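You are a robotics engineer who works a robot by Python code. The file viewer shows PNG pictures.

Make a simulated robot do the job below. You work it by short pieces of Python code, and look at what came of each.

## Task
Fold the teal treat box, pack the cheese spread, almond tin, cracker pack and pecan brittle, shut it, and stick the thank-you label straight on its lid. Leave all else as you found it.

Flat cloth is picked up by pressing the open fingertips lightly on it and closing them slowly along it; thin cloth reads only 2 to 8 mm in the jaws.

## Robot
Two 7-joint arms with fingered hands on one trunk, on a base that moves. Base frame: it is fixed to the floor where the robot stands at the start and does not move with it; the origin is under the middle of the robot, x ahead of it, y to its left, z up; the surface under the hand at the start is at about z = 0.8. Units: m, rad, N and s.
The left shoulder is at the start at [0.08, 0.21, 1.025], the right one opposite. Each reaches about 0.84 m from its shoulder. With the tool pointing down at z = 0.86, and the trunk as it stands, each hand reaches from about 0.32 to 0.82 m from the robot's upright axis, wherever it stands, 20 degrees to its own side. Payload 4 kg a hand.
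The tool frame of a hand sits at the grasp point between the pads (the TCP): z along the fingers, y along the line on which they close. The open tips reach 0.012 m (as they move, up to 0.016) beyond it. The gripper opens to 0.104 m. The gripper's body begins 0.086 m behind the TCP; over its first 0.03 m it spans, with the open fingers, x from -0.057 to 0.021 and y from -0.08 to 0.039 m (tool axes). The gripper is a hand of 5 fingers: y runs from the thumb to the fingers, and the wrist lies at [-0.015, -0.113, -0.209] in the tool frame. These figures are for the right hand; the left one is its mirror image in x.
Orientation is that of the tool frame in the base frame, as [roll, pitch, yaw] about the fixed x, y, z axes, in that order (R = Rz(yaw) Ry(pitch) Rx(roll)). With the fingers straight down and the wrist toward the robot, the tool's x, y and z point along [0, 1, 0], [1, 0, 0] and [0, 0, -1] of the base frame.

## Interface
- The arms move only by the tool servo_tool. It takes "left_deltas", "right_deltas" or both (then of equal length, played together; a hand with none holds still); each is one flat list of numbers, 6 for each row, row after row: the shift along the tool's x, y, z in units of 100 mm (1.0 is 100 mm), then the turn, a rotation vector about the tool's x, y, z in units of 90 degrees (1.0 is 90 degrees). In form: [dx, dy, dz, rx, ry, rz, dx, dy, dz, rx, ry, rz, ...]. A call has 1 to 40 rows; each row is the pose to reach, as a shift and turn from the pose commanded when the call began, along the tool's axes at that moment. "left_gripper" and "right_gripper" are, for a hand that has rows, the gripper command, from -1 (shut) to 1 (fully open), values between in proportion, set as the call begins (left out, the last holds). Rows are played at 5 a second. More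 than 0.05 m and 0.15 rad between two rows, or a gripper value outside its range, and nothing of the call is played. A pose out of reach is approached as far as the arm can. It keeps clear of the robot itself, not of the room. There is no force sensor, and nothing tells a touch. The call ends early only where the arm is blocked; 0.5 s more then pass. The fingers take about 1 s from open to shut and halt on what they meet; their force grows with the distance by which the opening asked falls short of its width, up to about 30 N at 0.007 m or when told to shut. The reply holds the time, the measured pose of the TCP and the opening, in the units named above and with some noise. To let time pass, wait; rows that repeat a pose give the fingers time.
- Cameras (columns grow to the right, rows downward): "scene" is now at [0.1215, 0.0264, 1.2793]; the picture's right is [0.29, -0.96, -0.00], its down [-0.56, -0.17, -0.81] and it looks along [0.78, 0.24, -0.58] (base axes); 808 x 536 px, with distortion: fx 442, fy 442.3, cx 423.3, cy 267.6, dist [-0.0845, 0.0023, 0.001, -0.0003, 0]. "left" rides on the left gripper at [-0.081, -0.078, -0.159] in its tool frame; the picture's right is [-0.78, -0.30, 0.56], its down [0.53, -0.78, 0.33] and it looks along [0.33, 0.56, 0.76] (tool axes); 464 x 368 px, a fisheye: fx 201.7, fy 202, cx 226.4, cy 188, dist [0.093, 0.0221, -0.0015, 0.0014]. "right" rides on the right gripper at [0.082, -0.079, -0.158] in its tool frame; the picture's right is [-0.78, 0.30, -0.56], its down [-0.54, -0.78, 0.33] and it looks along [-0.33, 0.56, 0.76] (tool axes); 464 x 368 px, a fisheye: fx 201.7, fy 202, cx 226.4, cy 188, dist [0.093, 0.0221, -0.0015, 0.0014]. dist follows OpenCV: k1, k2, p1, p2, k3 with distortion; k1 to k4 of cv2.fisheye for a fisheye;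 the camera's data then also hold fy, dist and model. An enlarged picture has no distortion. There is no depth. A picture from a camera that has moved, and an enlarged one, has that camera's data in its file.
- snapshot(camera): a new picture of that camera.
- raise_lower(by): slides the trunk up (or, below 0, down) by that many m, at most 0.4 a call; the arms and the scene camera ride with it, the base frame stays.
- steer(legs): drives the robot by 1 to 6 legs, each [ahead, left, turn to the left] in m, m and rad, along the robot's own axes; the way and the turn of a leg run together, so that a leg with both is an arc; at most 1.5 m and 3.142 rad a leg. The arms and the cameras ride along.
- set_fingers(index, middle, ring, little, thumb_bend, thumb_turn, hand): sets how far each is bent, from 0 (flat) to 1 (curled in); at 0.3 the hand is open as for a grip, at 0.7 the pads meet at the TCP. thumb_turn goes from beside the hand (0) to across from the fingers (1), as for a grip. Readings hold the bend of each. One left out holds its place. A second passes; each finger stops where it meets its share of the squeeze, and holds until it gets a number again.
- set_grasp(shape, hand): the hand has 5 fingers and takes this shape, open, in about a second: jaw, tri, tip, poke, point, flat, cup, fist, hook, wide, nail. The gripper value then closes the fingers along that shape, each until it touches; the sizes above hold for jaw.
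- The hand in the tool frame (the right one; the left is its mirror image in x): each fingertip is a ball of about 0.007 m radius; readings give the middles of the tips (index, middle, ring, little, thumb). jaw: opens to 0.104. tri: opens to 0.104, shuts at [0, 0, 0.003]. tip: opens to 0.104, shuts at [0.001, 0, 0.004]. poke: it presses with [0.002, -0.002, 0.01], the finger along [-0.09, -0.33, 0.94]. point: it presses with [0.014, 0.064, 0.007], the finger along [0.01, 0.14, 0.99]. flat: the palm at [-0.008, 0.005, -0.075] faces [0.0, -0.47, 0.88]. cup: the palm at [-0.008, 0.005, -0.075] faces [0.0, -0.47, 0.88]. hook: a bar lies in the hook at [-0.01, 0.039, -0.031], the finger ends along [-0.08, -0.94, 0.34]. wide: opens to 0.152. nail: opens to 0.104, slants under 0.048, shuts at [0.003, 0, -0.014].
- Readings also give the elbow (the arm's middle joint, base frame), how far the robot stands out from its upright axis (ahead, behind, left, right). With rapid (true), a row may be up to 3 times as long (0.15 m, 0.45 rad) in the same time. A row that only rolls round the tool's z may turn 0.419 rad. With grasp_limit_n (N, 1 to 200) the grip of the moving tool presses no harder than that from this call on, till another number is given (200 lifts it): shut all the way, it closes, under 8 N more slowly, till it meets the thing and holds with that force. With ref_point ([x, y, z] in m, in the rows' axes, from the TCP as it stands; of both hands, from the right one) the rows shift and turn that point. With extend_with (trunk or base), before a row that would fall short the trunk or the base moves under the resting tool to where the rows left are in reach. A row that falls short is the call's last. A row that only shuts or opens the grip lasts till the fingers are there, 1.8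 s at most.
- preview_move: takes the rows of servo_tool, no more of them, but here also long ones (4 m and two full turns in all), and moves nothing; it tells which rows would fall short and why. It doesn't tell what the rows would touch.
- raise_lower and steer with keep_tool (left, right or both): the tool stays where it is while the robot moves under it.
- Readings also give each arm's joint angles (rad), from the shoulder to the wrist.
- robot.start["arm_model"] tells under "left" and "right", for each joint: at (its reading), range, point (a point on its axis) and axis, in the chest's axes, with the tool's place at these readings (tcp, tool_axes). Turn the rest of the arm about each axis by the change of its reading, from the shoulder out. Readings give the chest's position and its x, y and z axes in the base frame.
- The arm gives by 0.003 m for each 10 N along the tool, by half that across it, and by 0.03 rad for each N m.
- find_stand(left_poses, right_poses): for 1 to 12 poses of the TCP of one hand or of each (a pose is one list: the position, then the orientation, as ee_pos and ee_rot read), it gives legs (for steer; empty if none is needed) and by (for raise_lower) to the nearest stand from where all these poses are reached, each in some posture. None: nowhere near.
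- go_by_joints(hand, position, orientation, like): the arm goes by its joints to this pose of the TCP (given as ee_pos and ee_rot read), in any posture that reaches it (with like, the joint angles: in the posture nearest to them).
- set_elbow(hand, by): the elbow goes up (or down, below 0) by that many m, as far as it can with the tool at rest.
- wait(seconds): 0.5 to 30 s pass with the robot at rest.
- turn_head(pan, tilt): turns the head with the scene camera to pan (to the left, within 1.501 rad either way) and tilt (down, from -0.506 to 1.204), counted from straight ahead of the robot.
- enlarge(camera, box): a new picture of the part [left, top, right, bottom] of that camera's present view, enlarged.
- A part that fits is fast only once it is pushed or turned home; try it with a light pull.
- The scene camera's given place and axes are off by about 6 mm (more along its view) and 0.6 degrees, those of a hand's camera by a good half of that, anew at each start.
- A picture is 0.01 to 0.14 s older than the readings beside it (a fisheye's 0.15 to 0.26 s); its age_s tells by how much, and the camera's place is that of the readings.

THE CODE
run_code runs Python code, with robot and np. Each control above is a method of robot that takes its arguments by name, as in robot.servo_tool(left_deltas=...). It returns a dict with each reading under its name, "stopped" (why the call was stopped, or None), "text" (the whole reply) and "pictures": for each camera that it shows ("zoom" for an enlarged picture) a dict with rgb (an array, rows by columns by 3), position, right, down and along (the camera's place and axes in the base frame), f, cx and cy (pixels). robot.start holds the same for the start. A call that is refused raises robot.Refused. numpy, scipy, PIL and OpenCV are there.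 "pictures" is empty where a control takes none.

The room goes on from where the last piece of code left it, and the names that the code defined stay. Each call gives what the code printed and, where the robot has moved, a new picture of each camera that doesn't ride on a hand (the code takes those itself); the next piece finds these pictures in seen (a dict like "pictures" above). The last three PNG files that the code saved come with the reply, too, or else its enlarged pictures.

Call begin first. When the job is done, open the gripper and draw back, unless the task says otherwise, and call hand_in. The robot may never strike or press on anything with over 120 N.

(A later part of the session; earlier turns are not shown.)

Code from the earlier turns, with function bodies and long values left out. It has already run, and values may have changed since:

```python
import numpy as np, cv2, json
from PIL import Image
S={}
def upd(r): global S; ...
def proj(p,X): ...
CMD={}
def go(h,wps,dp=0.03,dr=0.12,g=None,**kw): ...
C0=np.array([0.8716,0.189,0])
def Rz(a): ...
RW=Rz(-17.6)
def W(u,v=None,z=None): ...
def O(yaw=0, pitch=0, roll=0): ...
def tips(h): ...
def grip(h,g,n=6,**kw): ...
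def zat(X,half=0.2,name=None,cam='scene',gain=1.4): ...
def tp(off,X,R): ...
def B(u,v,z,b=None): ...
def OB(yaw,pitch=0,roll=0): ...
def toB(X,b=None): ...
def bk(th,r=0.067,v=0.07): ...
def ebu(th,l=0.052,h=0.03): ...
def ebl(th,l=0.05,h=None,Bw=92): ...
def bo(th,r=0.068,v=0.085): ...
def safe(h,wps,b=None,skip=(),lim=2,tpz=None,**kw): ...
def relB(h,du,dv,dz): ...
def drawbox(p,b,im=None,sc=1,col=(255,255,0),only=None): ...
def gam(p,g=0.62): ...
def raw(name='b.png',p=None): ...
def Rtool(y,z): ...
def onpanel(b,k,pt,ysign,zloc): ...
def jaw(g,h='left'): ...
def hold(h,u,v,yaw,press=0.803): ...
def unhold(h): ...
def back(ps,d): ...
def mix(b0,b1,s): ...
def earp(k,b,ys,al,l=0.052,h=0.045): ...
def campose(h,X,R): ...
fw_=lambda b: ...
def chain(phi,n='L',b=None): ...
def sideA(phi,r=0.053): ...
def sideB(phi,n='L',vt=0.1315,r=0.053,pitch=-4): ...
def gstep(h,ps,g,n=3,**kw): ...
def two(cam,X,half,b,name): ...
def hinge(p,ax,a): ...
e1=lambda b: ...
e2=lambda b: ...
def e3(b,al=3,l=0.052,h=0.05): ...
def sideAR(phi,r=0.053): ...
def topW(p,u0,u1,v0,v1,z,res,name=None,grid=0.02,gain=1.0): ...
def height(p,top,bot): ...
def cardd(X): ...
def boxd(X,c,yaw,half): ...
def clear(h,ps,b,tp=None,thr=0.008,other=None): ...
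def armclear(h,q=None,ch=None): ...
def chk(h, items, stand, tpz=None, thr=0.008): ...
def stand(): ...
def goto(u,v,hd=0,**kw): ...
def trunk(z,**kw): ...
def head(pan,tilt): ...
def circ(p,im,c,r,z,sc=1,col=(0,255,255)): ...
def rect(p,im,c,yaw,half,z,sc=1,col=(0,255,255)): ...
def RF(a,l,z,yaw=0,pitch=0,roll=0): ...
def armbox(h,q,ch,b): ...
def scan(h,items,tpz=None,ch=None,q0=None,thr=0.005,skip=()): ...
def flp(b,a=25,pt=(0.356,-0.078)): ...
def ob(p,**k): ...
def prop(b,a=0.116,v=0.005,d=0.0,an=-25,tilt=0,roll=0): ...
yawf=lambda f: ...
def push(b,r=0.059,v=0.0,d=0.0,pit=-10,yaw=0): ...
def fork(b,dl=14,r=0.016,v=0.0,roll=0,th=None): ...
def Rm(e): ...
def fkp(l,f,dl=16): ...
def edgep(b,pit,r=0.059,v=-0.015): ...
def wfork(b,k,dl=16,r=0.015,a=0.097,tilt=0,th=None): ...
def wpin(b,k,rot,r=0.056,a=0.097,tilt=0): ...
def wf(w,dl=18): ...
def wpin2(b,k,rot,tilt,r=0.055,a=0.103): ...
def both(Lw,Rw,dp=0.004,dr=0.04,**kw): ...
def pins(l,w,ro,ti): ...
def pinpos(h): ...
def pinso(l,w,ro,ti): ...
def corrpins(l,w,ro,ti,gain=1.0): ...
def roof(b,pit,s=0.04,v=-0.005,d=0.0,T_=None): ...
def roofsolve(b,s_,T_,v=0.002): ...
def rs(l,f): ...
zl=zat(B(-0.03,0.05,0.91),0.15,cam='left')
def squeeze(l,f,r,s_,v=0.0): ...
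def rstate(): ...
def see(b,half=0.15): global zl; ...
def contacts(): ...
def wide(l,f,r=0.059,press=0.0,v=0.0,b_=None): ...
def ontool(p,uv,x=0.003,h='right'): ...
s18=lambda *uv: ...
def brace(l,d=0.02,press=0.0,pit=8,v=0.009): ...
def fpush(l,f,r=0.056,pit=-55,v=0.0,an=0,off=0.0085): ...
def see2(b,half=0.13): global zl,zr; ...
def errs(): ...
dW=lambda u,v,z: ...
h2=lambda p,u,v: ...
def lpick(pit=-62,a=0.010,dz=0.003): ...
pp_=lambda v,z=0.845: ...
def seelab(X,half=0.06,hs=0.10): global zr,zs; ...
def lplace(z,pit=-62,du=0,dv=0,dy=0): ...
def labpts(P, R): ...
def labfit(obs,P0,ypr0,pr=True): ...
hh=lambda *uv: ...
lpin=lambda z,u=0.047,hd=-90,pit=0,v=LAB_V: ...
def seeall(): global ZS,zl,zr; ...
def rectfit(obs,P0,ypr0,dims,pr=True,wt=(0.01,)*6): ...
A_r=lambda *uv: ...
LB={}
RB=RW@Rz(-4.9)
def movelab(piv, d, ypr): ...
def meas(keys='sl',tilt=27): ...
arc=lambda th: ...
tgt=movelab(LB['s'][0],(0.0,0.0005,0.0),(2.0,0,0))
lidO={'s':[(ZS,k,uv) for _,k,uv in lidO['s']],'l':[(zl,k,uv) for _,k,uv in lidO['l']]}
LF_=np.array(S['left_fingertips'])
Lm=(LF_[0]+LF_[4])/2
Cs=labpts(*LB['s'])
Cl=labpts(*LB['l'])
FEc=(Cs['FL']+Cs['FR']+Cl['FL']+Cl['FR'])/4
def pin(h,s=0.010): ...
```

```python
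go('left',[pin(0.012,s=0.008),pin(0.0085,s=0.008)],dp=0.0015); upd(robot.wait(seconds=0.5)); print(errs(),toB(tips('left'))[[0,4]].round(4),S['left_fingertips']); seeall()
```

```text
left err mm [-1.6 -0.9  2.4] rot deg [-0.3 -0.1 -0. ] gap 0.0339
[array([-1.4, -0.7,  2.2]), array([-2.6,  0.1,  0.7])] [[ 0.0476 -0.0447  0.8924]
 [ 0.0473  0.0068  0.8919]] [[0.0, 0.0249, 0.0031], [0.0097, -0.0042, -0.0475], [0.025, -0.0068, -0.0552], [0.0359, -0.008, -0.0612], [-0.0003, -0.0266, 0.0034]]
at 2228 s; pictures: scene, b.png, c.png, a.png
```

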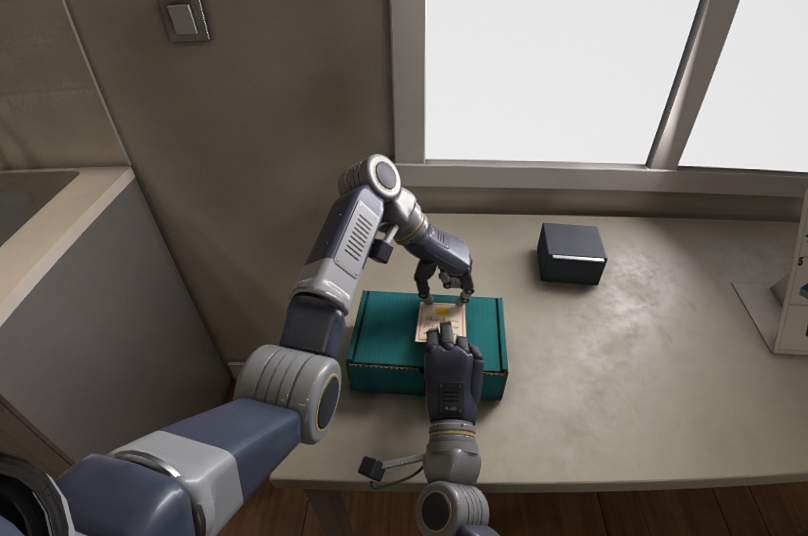

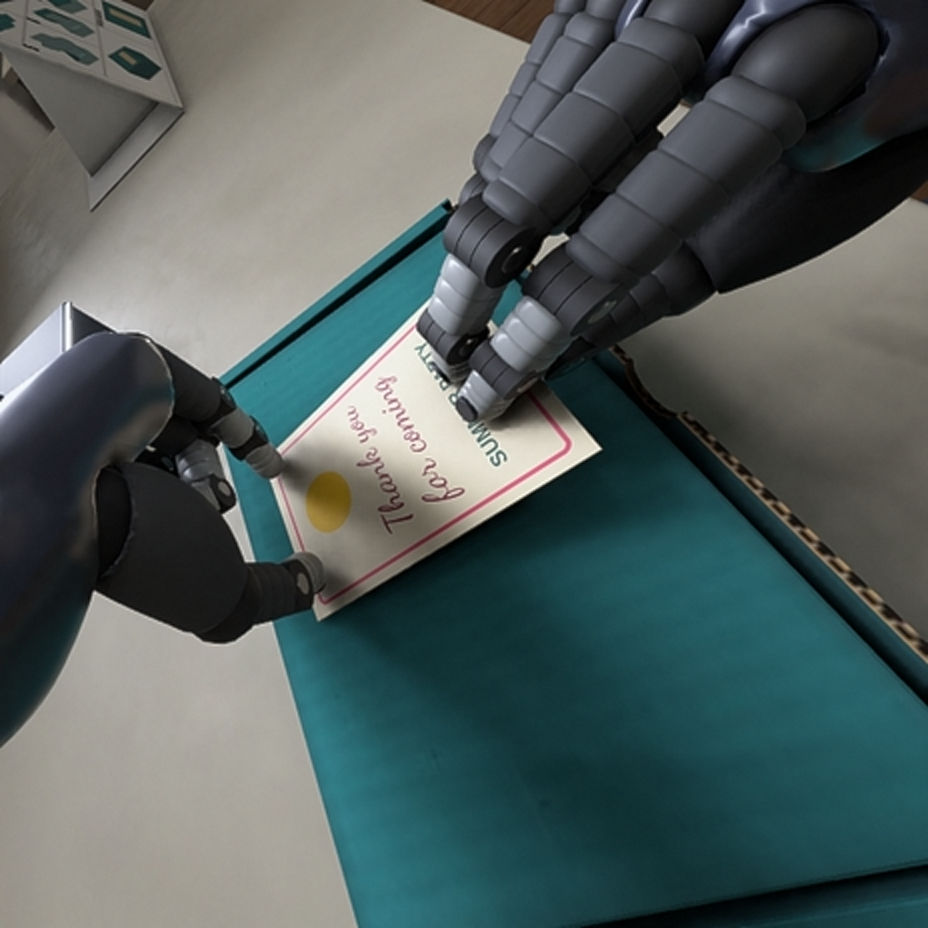

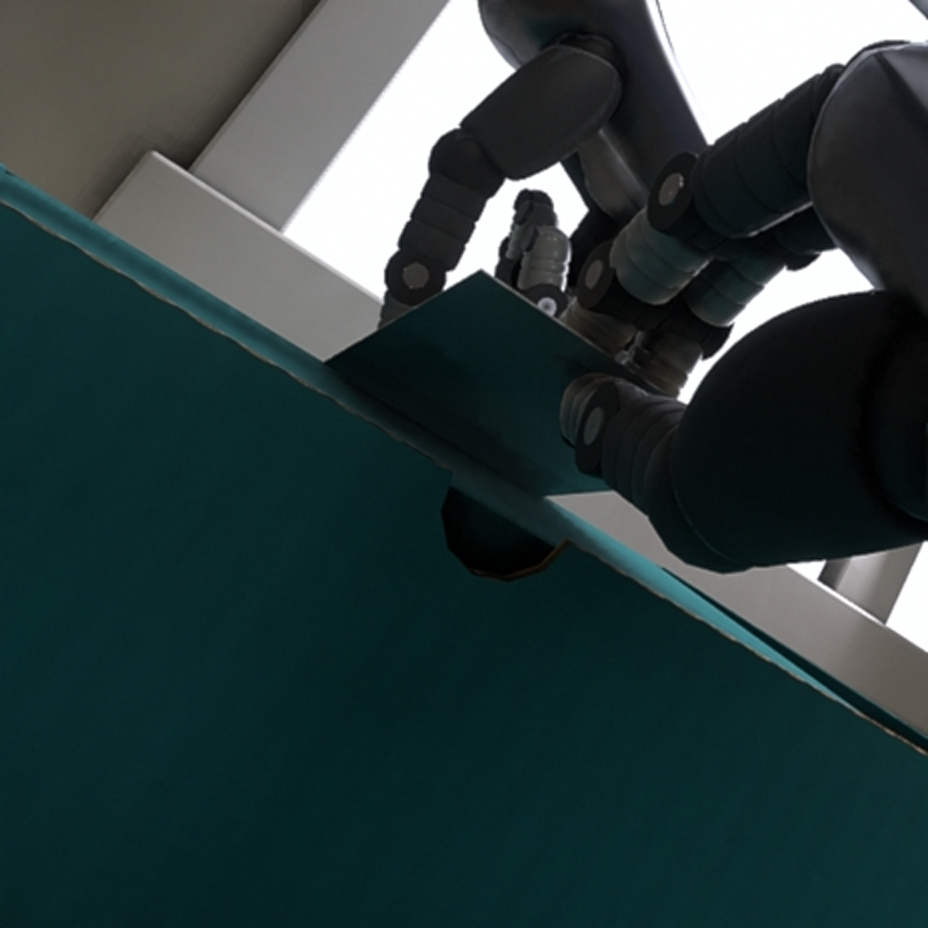

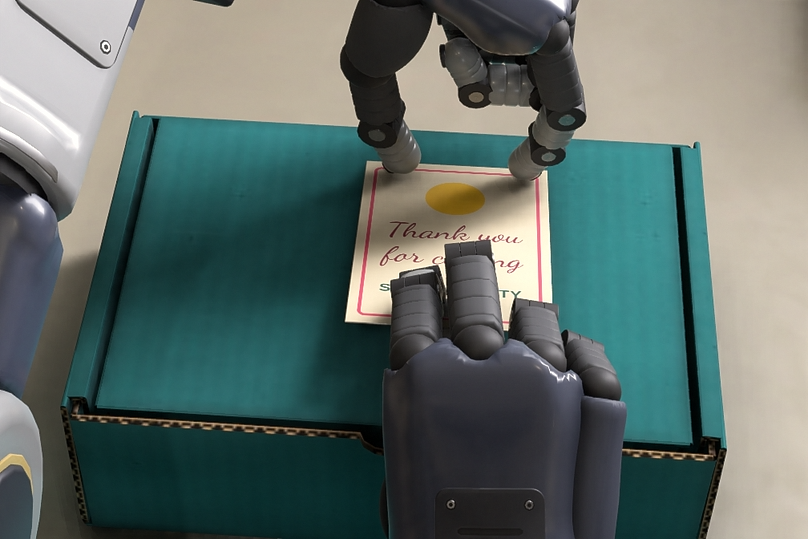

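```python
go('left',[pin(0.006,s=0.008)],dp=0.001); print(toB(tips('left'))[[0,4]].round(4))
grip('right',-0.84,n=7); print(S['right_finger_gap'],toB(tips('right'))[[0,1,4]].round(4),errs()); seeall()
```

```text
left err mm [-0.1 -1.3  5.1] rot deg [-0.4 -0.3 -0. ] gap 0.0362
[[ 0.0494 -0.0452  0.8928]
 [ 0.0487  0.0064  0.8922]]
0.0082 [[-0.0374 -0.0089  0.9137]
 [-0.0376 -0.0253  0.913 ]
 [-0.0453 -0.0162  0.9005]] [array([ 0.2, -0.9,  5. ]), array([-2.8,  0.1,  0.9])]
at 2232 s; pictures: scene, b.png, c.png, a.png
```

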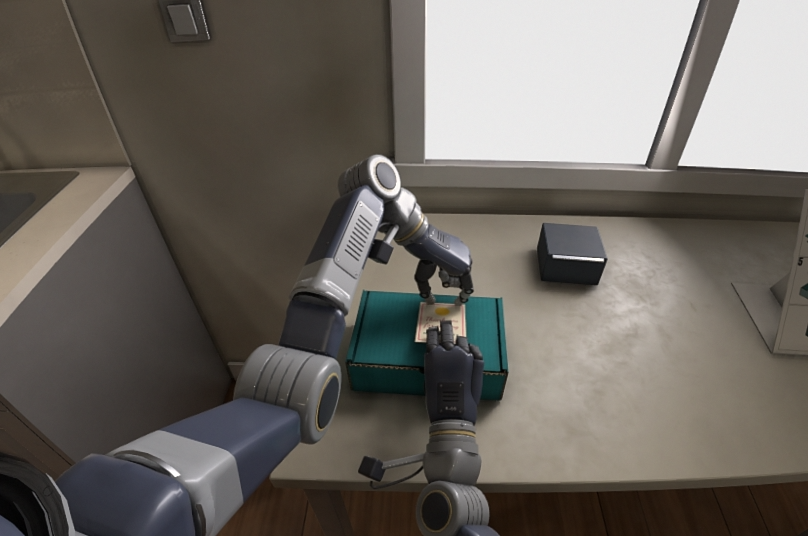

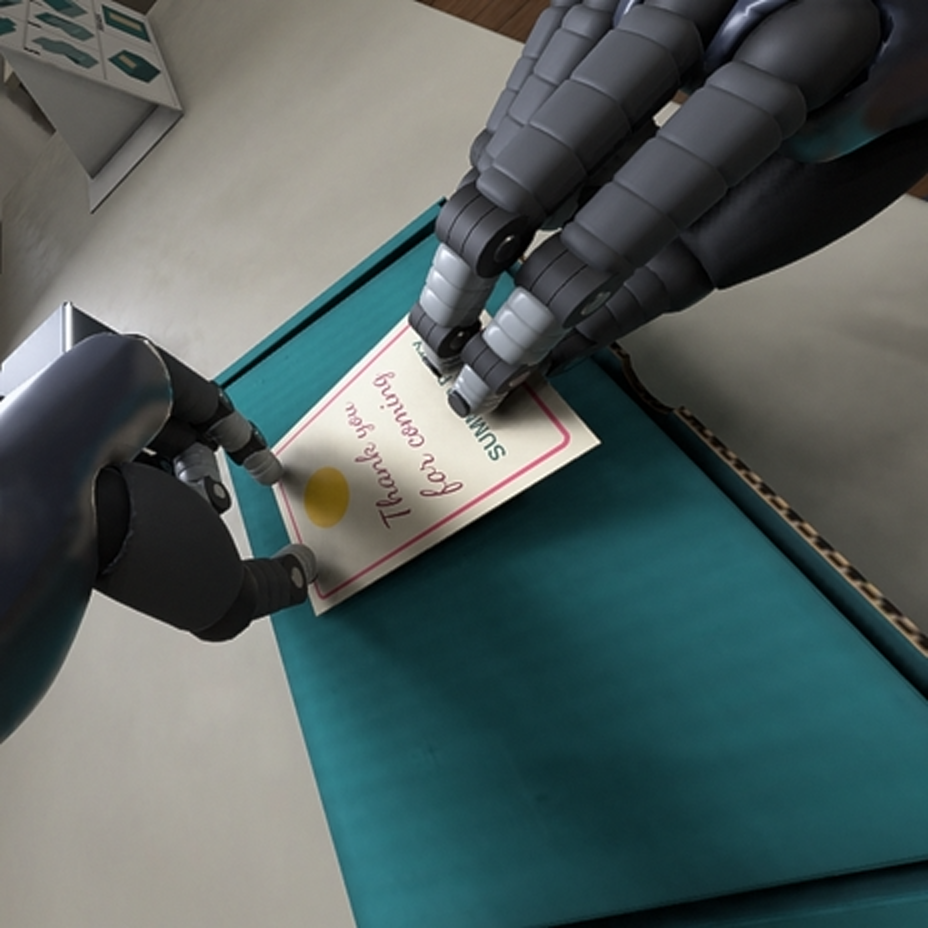

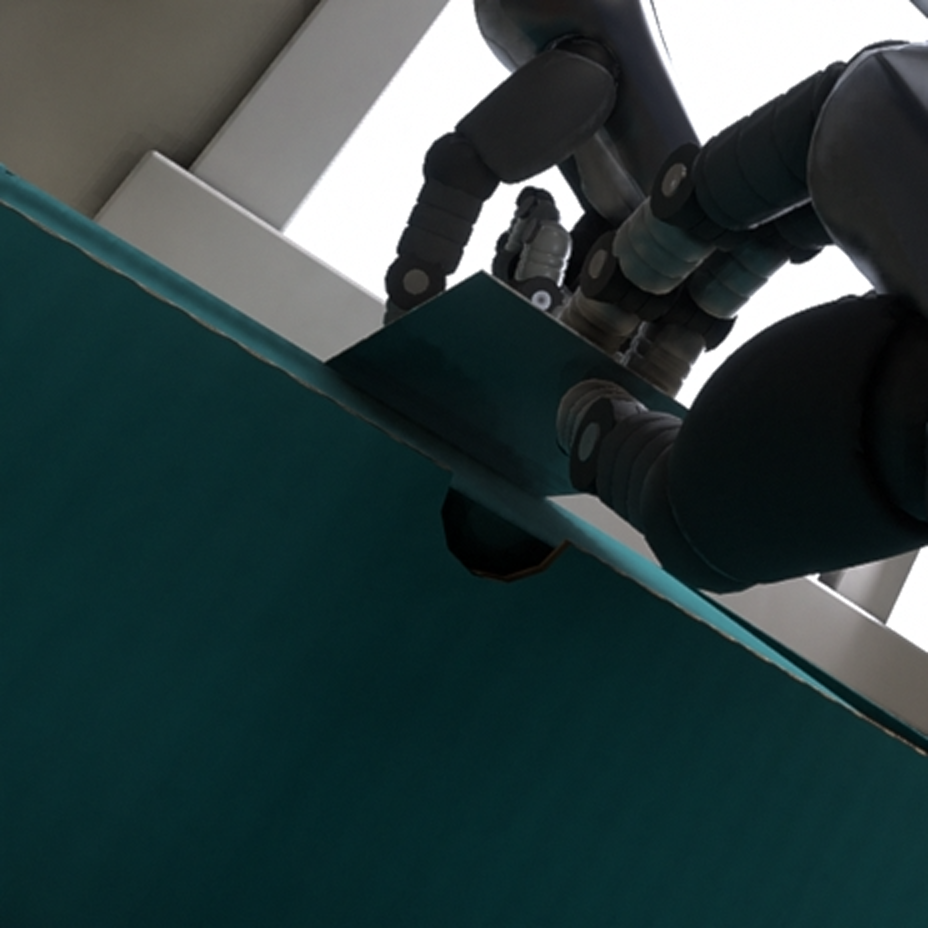

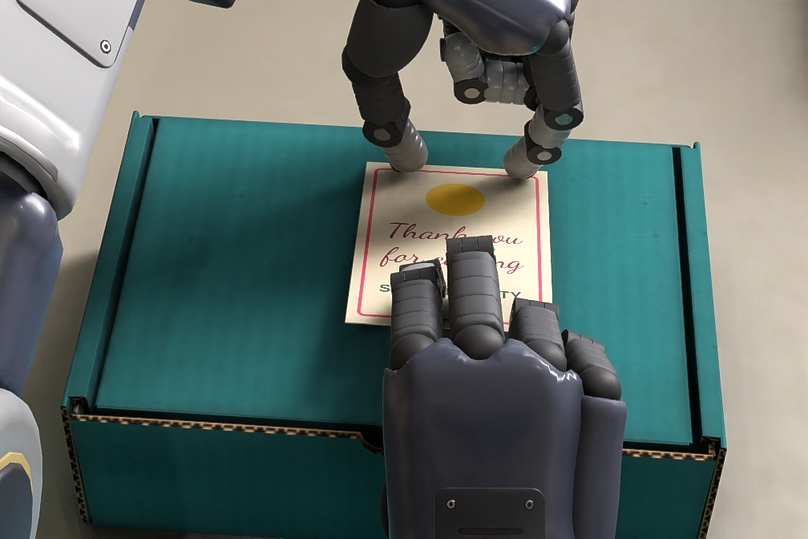

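```python
r0=CMD['right']
go('right',[(r0[0]+RB@np.array([-0.010,0,0.0]),r0[1])],dp=0.002); upd(robot.wait(seconds=0.5))
print(S['right_finger_gap'],toB(tips('right'))[[0,1,4]].round(4),errs(),S['left_fingertips']); seeall()
```

```text
right err mm [-2.3 -0.6  0.9] rot deg [-0.1 -0.1 -0.1] gap 0.0093
0.0079 [[-0.047  -0.0093  0.9137]
 [-0.0472 -0.0257  0.913 ]
 [-0.0544 -0.0164  0.9003]] [array([-0. , -1.1,  5. ]), array([-2.4, -0.3,  0.9])] [[-0.0001, 0.0248, 0.003], [0.009, -0.0037, -0.0496], [0.025, -0.007, -0.0567], [0.0365, -0.0084, -0.063], [0.0012, -0.0237, 0.0033]]
at 2234 s; pictures: scene, b.png, c.png, a.png
```

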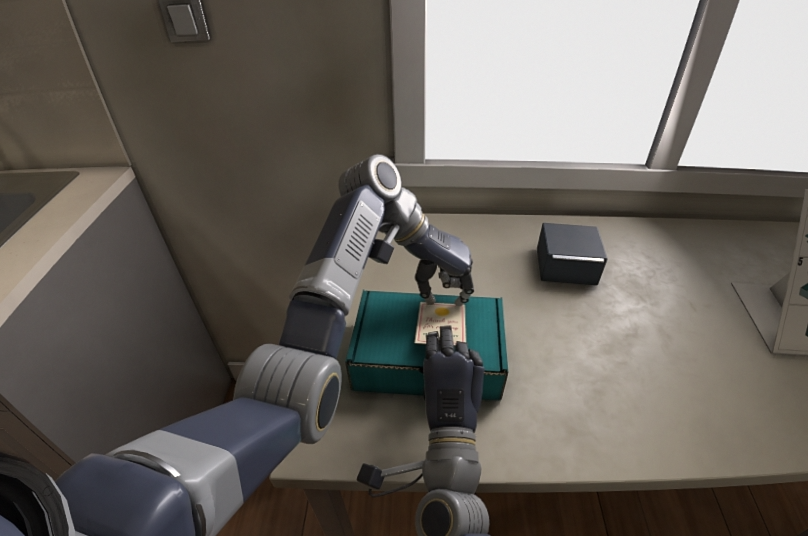

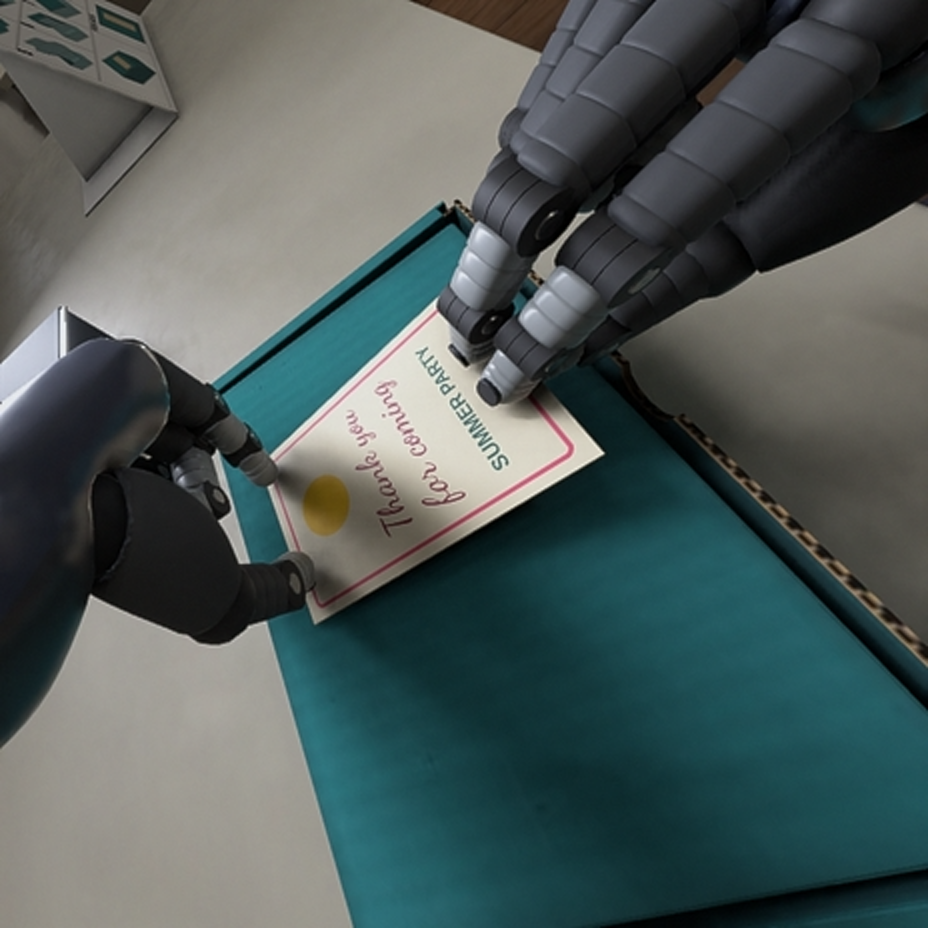

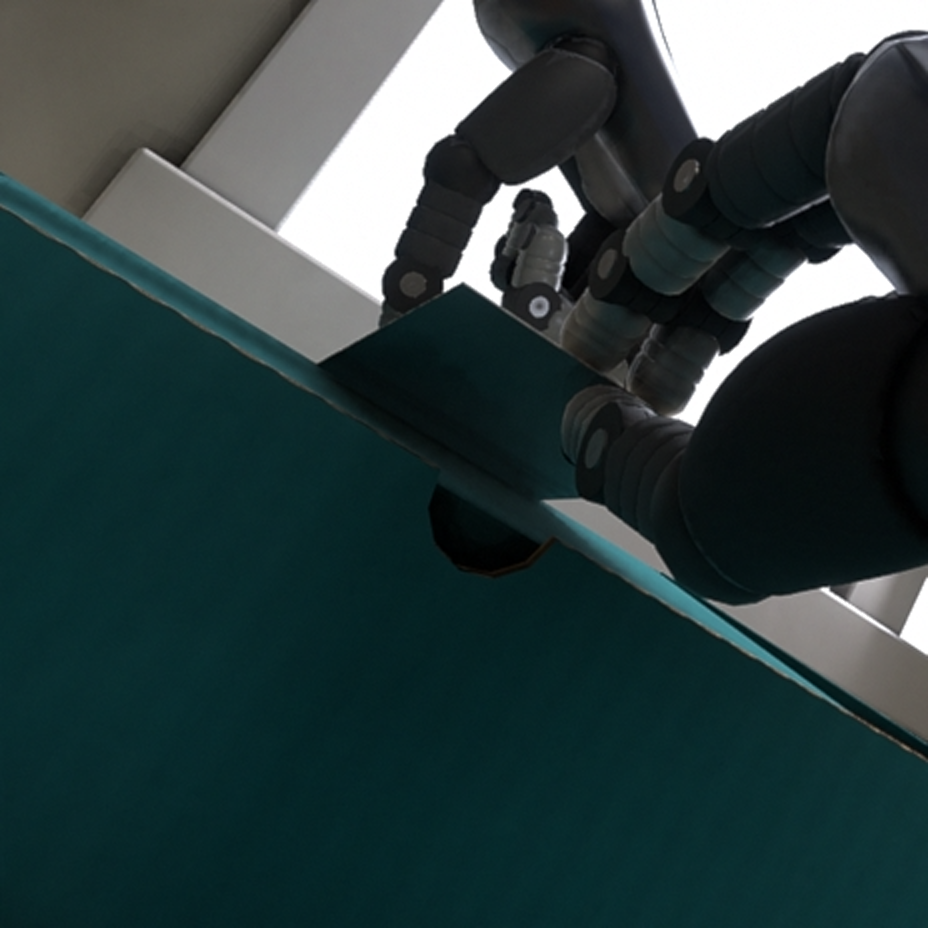

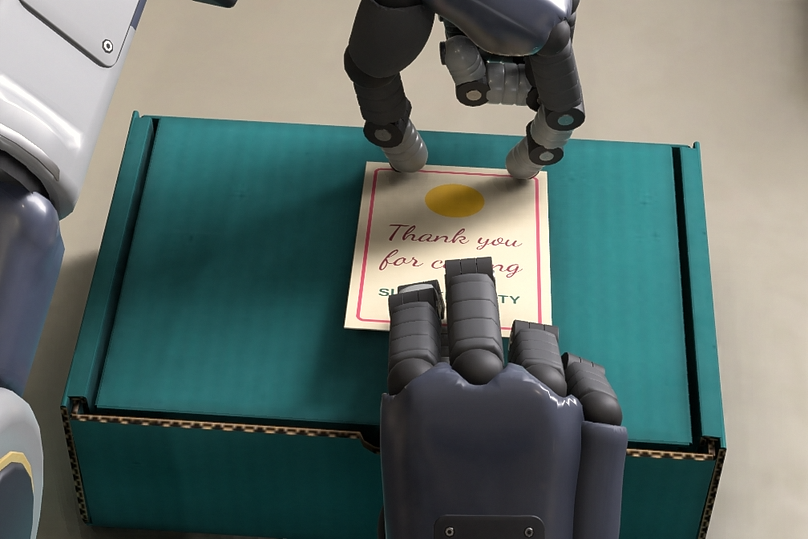

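```python
r0=CMD['right']
go('right',[(r0[0]+RB@np.array([-0.016,0,-0.001]),r0[1])],dp=0.0015)
go('right',[(r0[0]+RB@np.array([-0.04,0,0.004]),r0[1])],dp=0.005); upd(robot.wait(seconds=0.5))
print(S['right_finger_gap'],errs(),toB(tips('left'))[[0,4]].round(4)); seeall()
```

```text
right err mm [-3.4 -0.3  1.7] rot deg [-0.1 -0.1 -0.1] gap 0.0085
right err mm [-1.4  0.6  0.3] rot deg [-0.1  0.  -0.1] gap 0.0085
0.0085 [array([-1. ,  0.3,  2.1]), array([-1.3,  0.7,  0.7])] [[ 0.0474 -0.0443  0.8886]
 [ 0.0476  0.0076  0.8898]]
at 2238 s; pictures: scene, b.png, c.png, a.png
```

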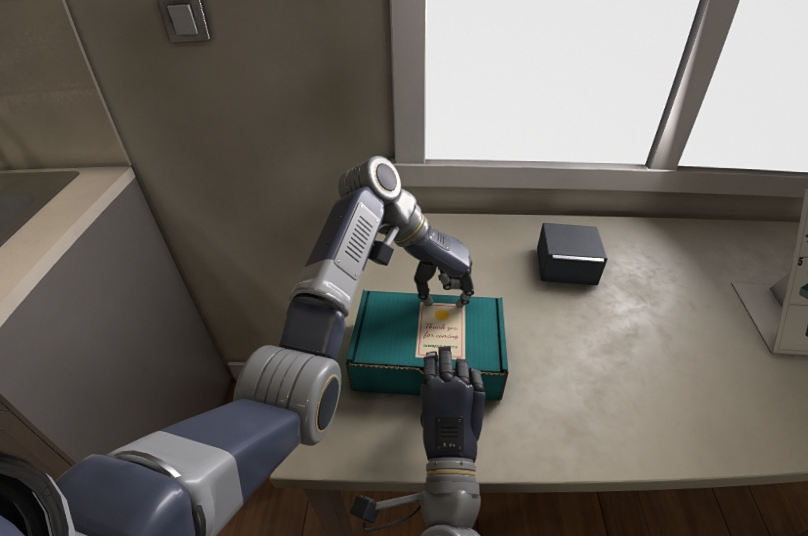

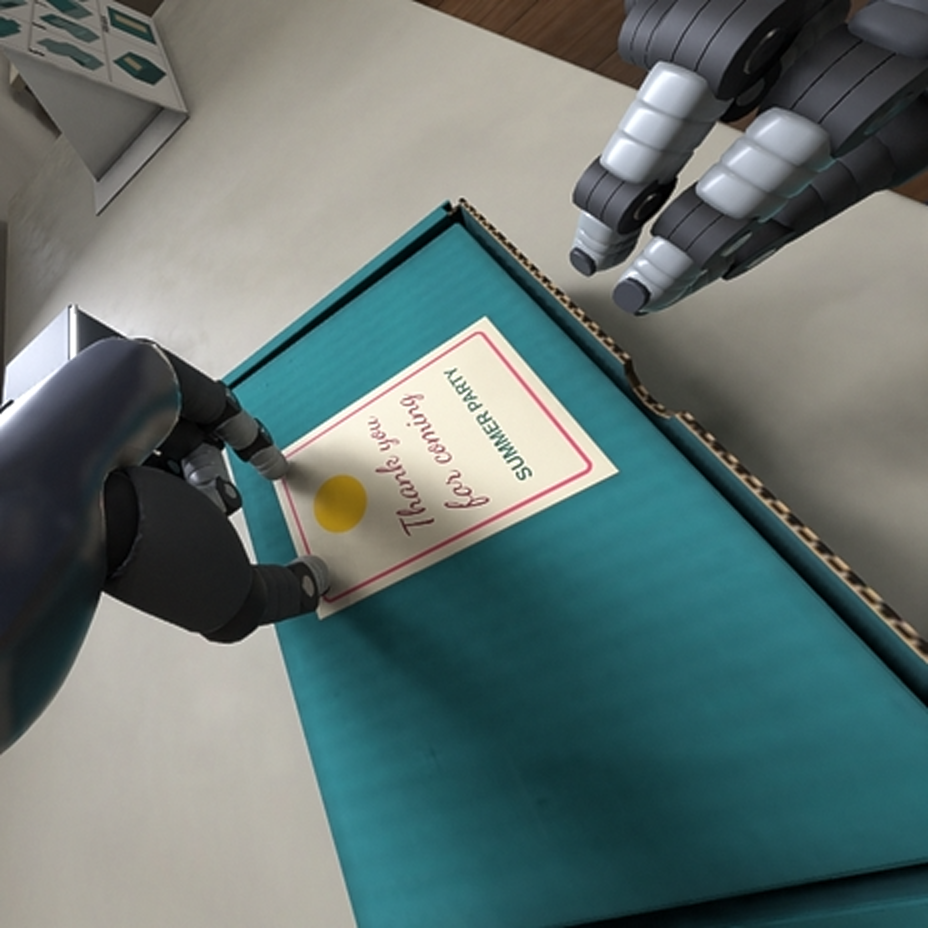

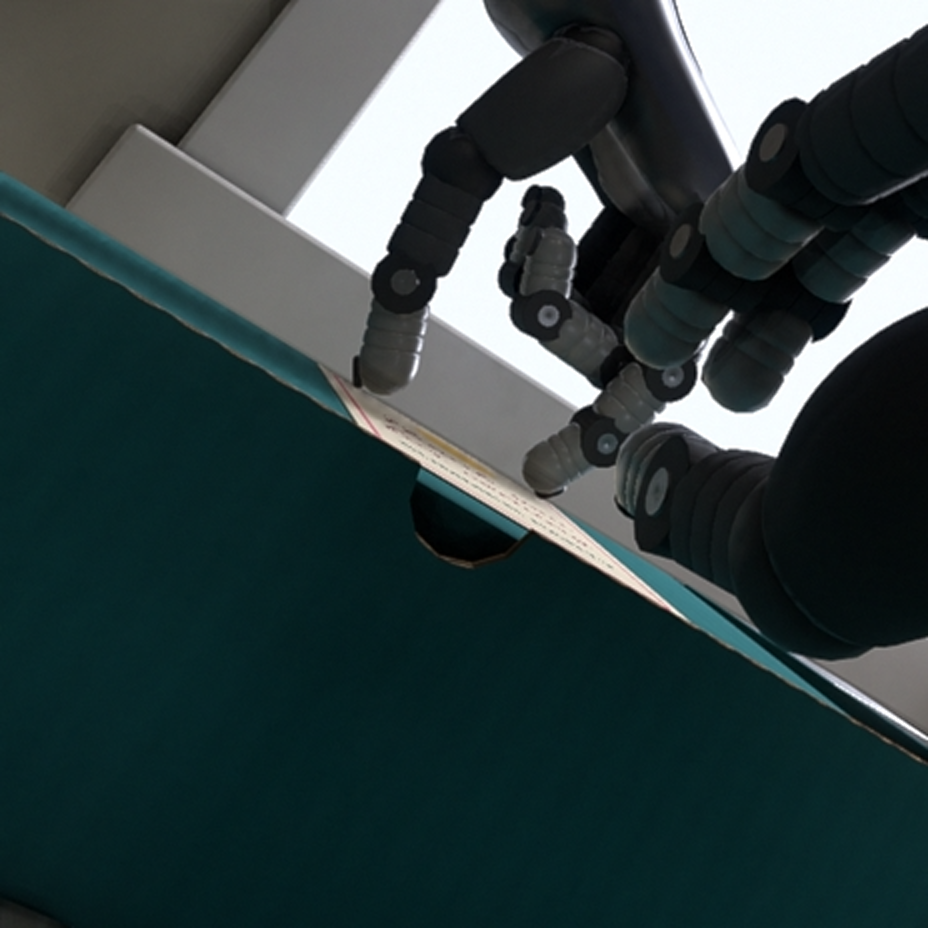

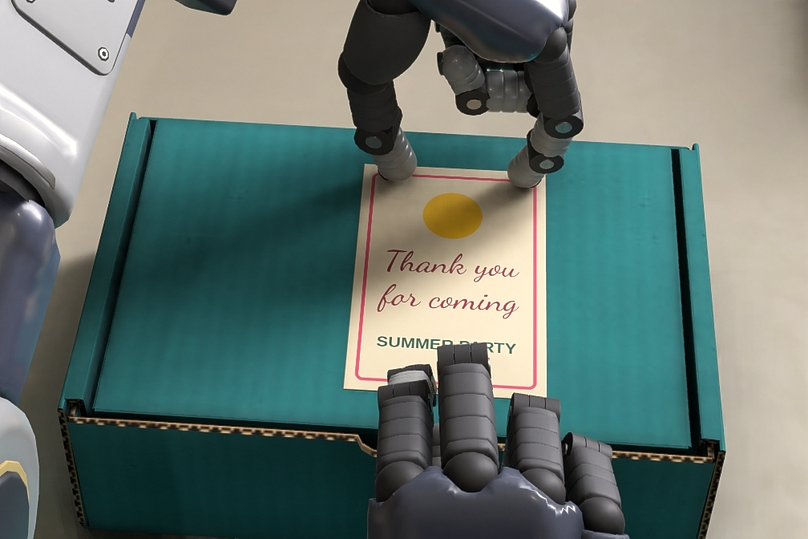

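```python
safe('right',[(W(B(-0.12,-0.06,0.95)),OB(0,-62)),(W(-0.02,-0.30,1.0),O(0,-45))],dp=0.015)
ZS=zat(B(0.0,0.0,0.88),0.16,'a.png',gain=1.0)
def bluemask(p):
    im=np.asarray(p['rgb']).astype(int); return im
def topview(p,name=None,z=0.8802,res=0.0003,c=None,yaw=-4.7):
    c=B(0,0,0) if c is None else c
    us=np.arange(0.095,-0.095,-res); vs=np.arange(0.14,-0.14,-res); U,V=np.meshgrid(us,vs,indexing='ij')
    X=np.stack([U.ravel(),V.ravel(),0*U.ravel()],1)@Rz(yaw).T+[c[0],c[1],0]; X[:,2]=z+U.ravel()*0.02
    q=proj(p,X@RW.T+C0).astype(np.float32).reshape(len(us),len(vs),2)
    im=cv2.remap(np.asarray(p['rgb']),q[...,0],q[...,1],cv2.INTER_CUBIC)
    if name: Image.fromarray(im).save(name)
    return im
tv=topview(ZS,'b.png'); print(tv.shape)
```

```text
right err mm [-3.7  1.4  1.3] rot deg [-0.2 -0.1 -0. ] gap 0.0085
(634, 934, 3)
at 2247 s; pictures: scene, a.png, b.png
```

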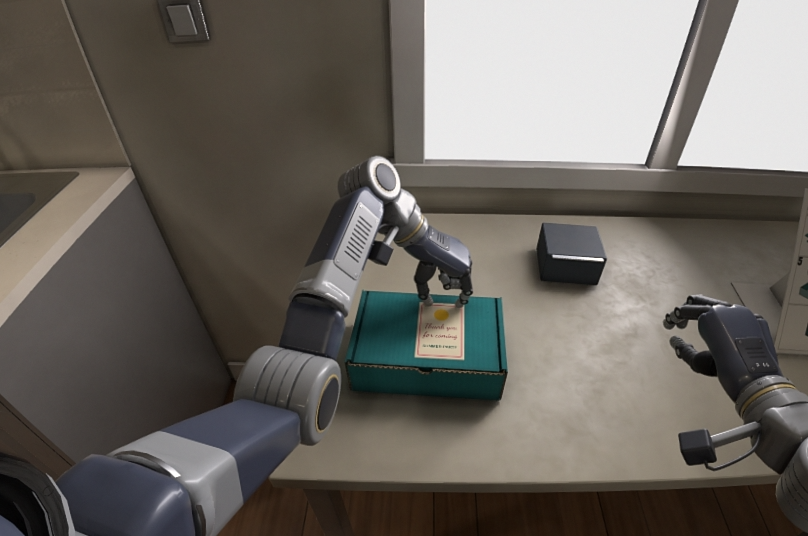

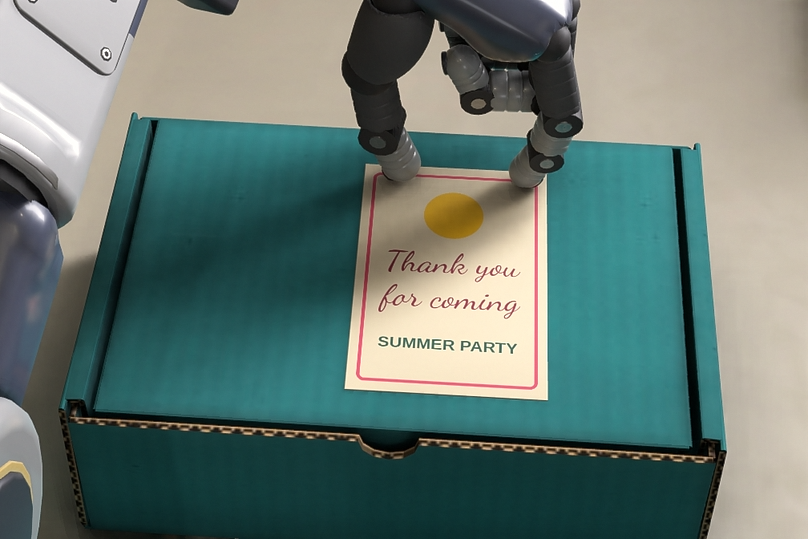

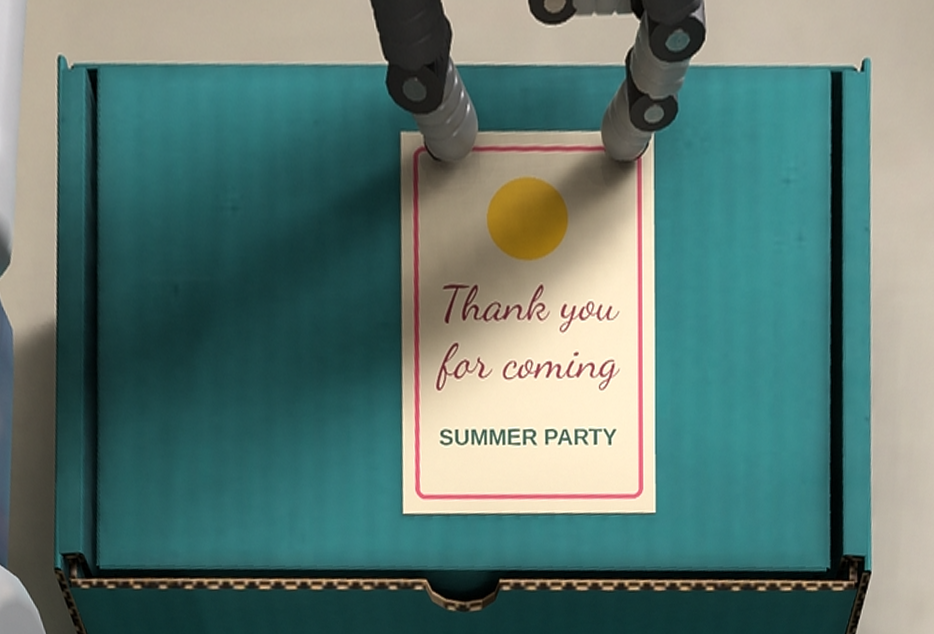

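```python
LC=B(-0.0012,-0.0185,0.880)
def pr_at(u,h,v=0.0): return tp(Lm,LC+Rz(-4.7)@np.array([u,v,0])+[0,0,0.02*u+h],O(-94.7,0))
go('left',[pin(0.0035,s=0.008)],dp=0.001); upd(robot.wait(seconds=1.0)); print(errs()[0],toB(tips('left'))[[0,4]].round(4))
prev=0.048
for u in (0.024,0.0,-0.024,-0.046):
    go('left',[pr_at(prev,0.017),pr_at(u,0.017),pr_at(u,0.010)],dp=0.008,quiet=True)
    go('left',[pr_at(u,0.0035)],dp=0.0015,quiet=True); upd(robot.wait(seconds=1.0)); print(u,errs()[0],toB(tips('left'))[[0,4]].round(4)); prev=u
ZS=zat(B(0.0,0.0,0.88),0.16,'a.png',gain=1.0)
```

```text
left err mm [-1.3 -2.6  4.1] rot deg [ 0.1 -0.3 -0. ] gap 0.0405
[-1.7 -2.9  4.6] [[ 0.0479 -0.0469  0.8888]
 [ 0.0478  0.003   0.8898]]
0.024 [ 0.1 -0.2  5. ] [[ 0.023  -0.0444  0.8895]
 [ 0.0232  0.0077  0.8891]]
0.0 [-0.1  0.6  3.2] [[-0.0003 -0.0433  0.8871]
 [-0.0012  0.0074  0.8878]]
-0.024 [-0.7 -1.6  3.6] [[-0.025  -0.0459  0.8862]
 [-0.0263  0.005   0.8873]]
-0.046 [0.4 0.  2.4] [[-0.0466 -0.0454  0.886 ]
 [-0.046   0.0065  0.8855]]
at 2266 s; pictures: scene, a.png
```

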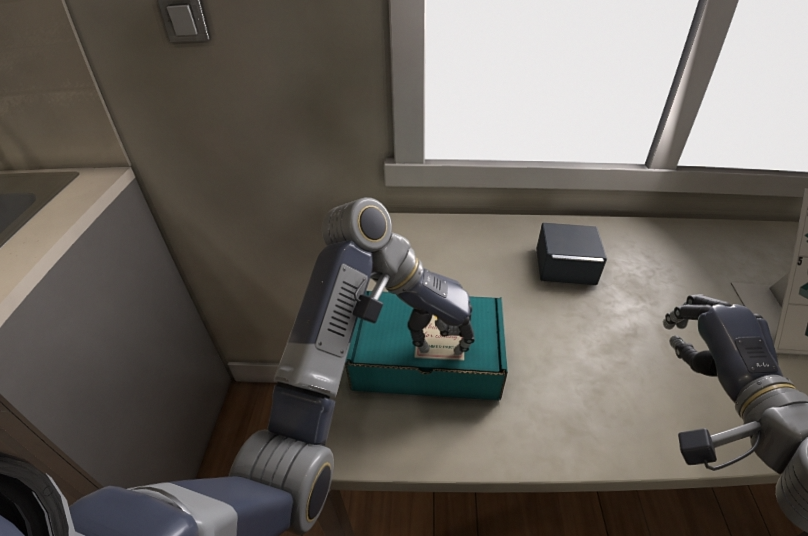

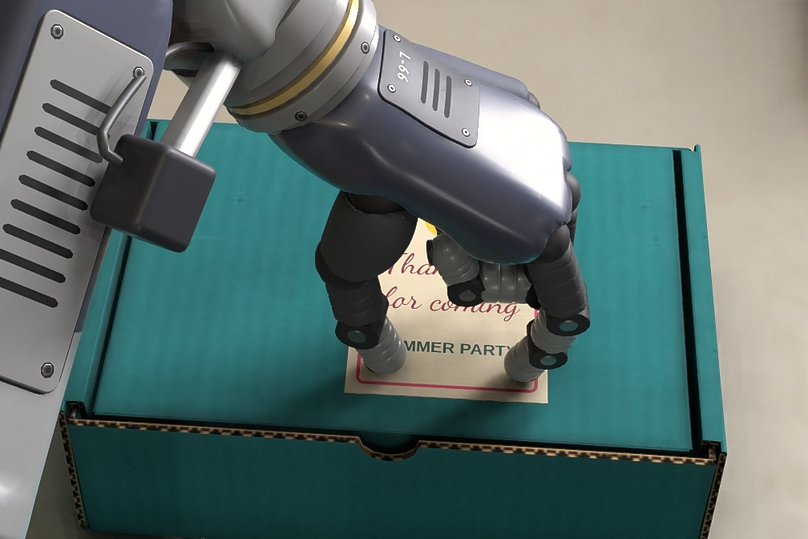

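```python
go('left',[pr_at(-0.046,0.0015)],dp=0.001,quiet=True); upd(robot.wait(seconds=1.0)); print(errs()[0])
go('left',[pr_at(-0.046,0.018)],dp=0.005,quiet=True)
grip('left',-0.85,n=6); print(S['left_fingertips'])
LF_=np.array(S['left_fingertips']); Lm=(LF_[0]+LF_[4])/2
prev=-0.046
for u,h in ((-0.046,0.002),(-0.023,0.0025),(0.0,0.0025),(0.023,0.003),(0.047,0.0035)):
    go('left',[pr_at(prev,0.017),pr_at(u,0.017),pr_at(u,0.010)],dp=0.008,quiet=True)
    go('left',[pr_at(u,h)],dp=0.0015,quiet=True); upd(robot.wait(seconds=1.0)); print(u,errs()[0],toB(tips('left'))[[0,4]].round(4)); prev=u
go('left',[pr_at(prev,0.02),pr_at(0.06,0.07,0.02)],dp=0.01,quiet=True)
ZS=zat(B(0.0,0.0,0.88),0.16,'a.png',gain=1.0); tv1=topview(ZS,'b.png')
```

```text
[ 0.2 -0.2  4.8]
[[-0.0009, 0.0099, 0.0036], [0.009, -0.0035, -0.0468], [0.0245, -0.0076, -0.0557], [0.0359, -0.0084, -0.0618], [-0.0003, -0.0103, 0.0031]]
-0.046 [-1.   0.5  4. ] [[-0.0496 -0.024   0.8878]
 [-0.049  -0.0122  0.8868]]
-0.023 [-2.3 -0.2  4.9] [[-0.026  -0.0293  0.8863]
 [-0.0256 -0.008   0.8874]]
0.0 [ 0.1 -0.5  5. ] [[-0.001  -0.0297  0.8867]
 [-0.0004 -0.0079  0.8875]]
0.023 [-0.  -1.9  5.1] [[ 0.0219 -0.0294  0.8879]
 [ 0.0223 -0.0091  0.8888]]
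0.047 [-0.7 -1.   4.9] [[ 0.045  -0.0289  0.888 ]
 [ 0.0459 -0.0063  0.8899]]
at 2293 s; pictures: scene, a.png, b.png
```

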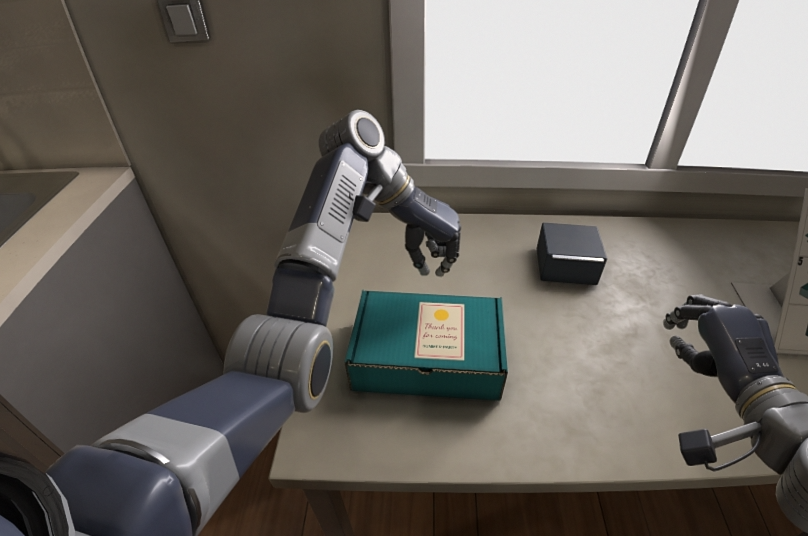

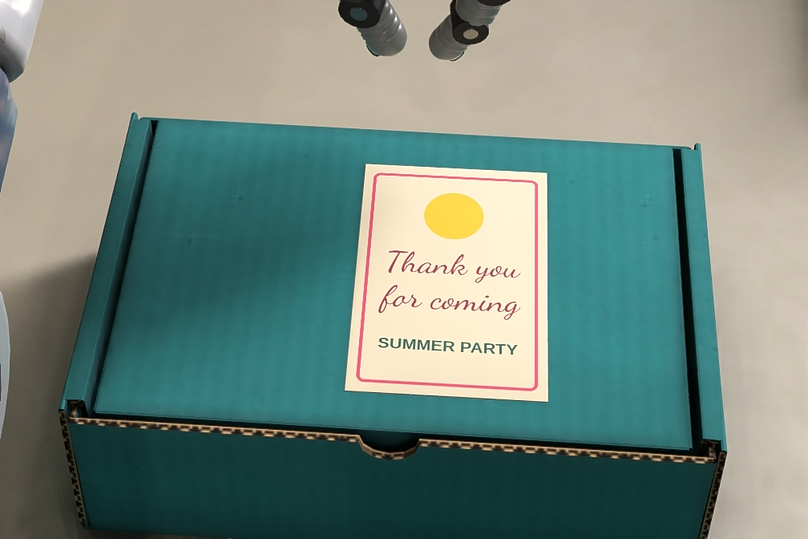

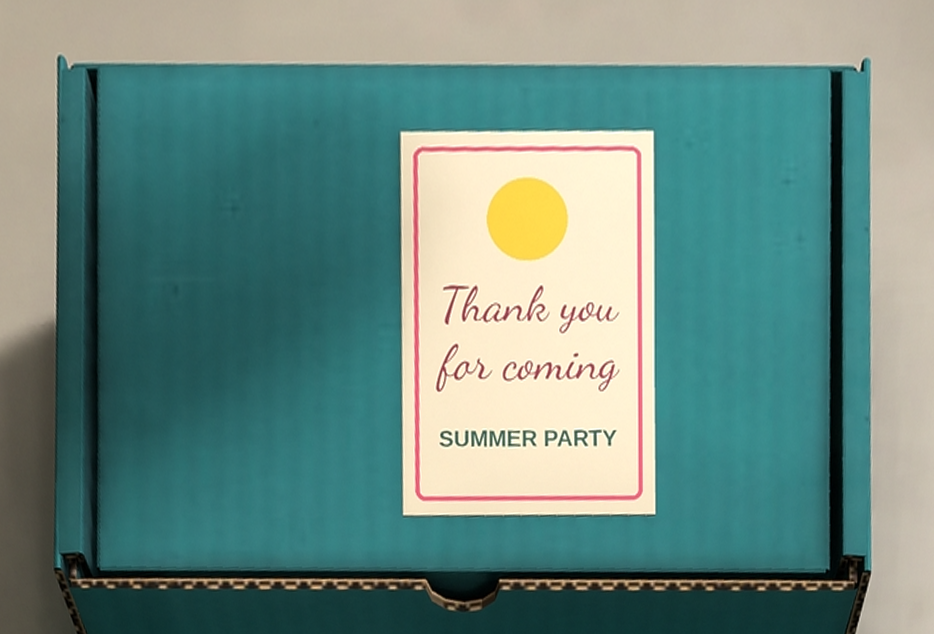

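```python
go('left',[pr_at(0.0,0.02),pr_at(0.0,0.010)],dp=0.01,quiet=True)
go('left',[pr_at(0.0,0.0052)],dp=0.001,quiet=True); upd(robot.wait(seconds=0.5)); print(errs()[0],toB(tips('left'))[[0,4]].round(4))
go('left',[pr_at(0.0,0.0052,0.007)],dp=0.001,quiet=True); upd(robot.wait(seconds=0.5)); print(errs()[0],toB(tips('left'))[[0,4]].round(4))
go('left',[pr_at(0.0,0.02,0.007),pr_at(0.06,0.07,0.02)],dp=0.008,quiet=True)
ZS=zat(B(0.0,0.0,0.88),0.16,'a.png',gain=1.0); tv2=topview(ZS,'b.png')
def edges(tv):
    g=tv.astype(float); r=g[...,0]
    row=r[300:340].mean(0); col=r[:,405:412].mean(1) if False else r[:,500:560].mean(1)
    xs=np.where(row>150)[0]; xs=xs[(xs>300)&(xs<750)]; ys=np.where(col>150)[0]; ys=ys[(ys>90)&(ys<560)]
    gr=g[200:400,:,1].mean(0); return xs[0],xs[-1],ys[0],ys[-1],'gaps',60+gr[60:130].argmin(),800+gr[800:860].argmin()
print(edges(tv1),edges(tv2))
```

```text
[-0.5 -1.1  3.7] [[-0.0019 -0.0293  0.8888]
 [-0.0009 -0.0065  0.8894]]
[-0.  -1.4  3.3] [[-0.0006 -0.0243  0.8881]
 [ 0.0002 -0.001   0.889 ]]
(np.int64(402), np.int64(654), np.int64(131), np.int64(514), 'gaps', np.int64(95), np.int64(832)) (np.int64(402), np.int64(654), np.int64(131), np.int64(514), 'gaps', np.int64(95), np.int64(832))
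at 2302 s; pictures: scene, a.png, b.png
```

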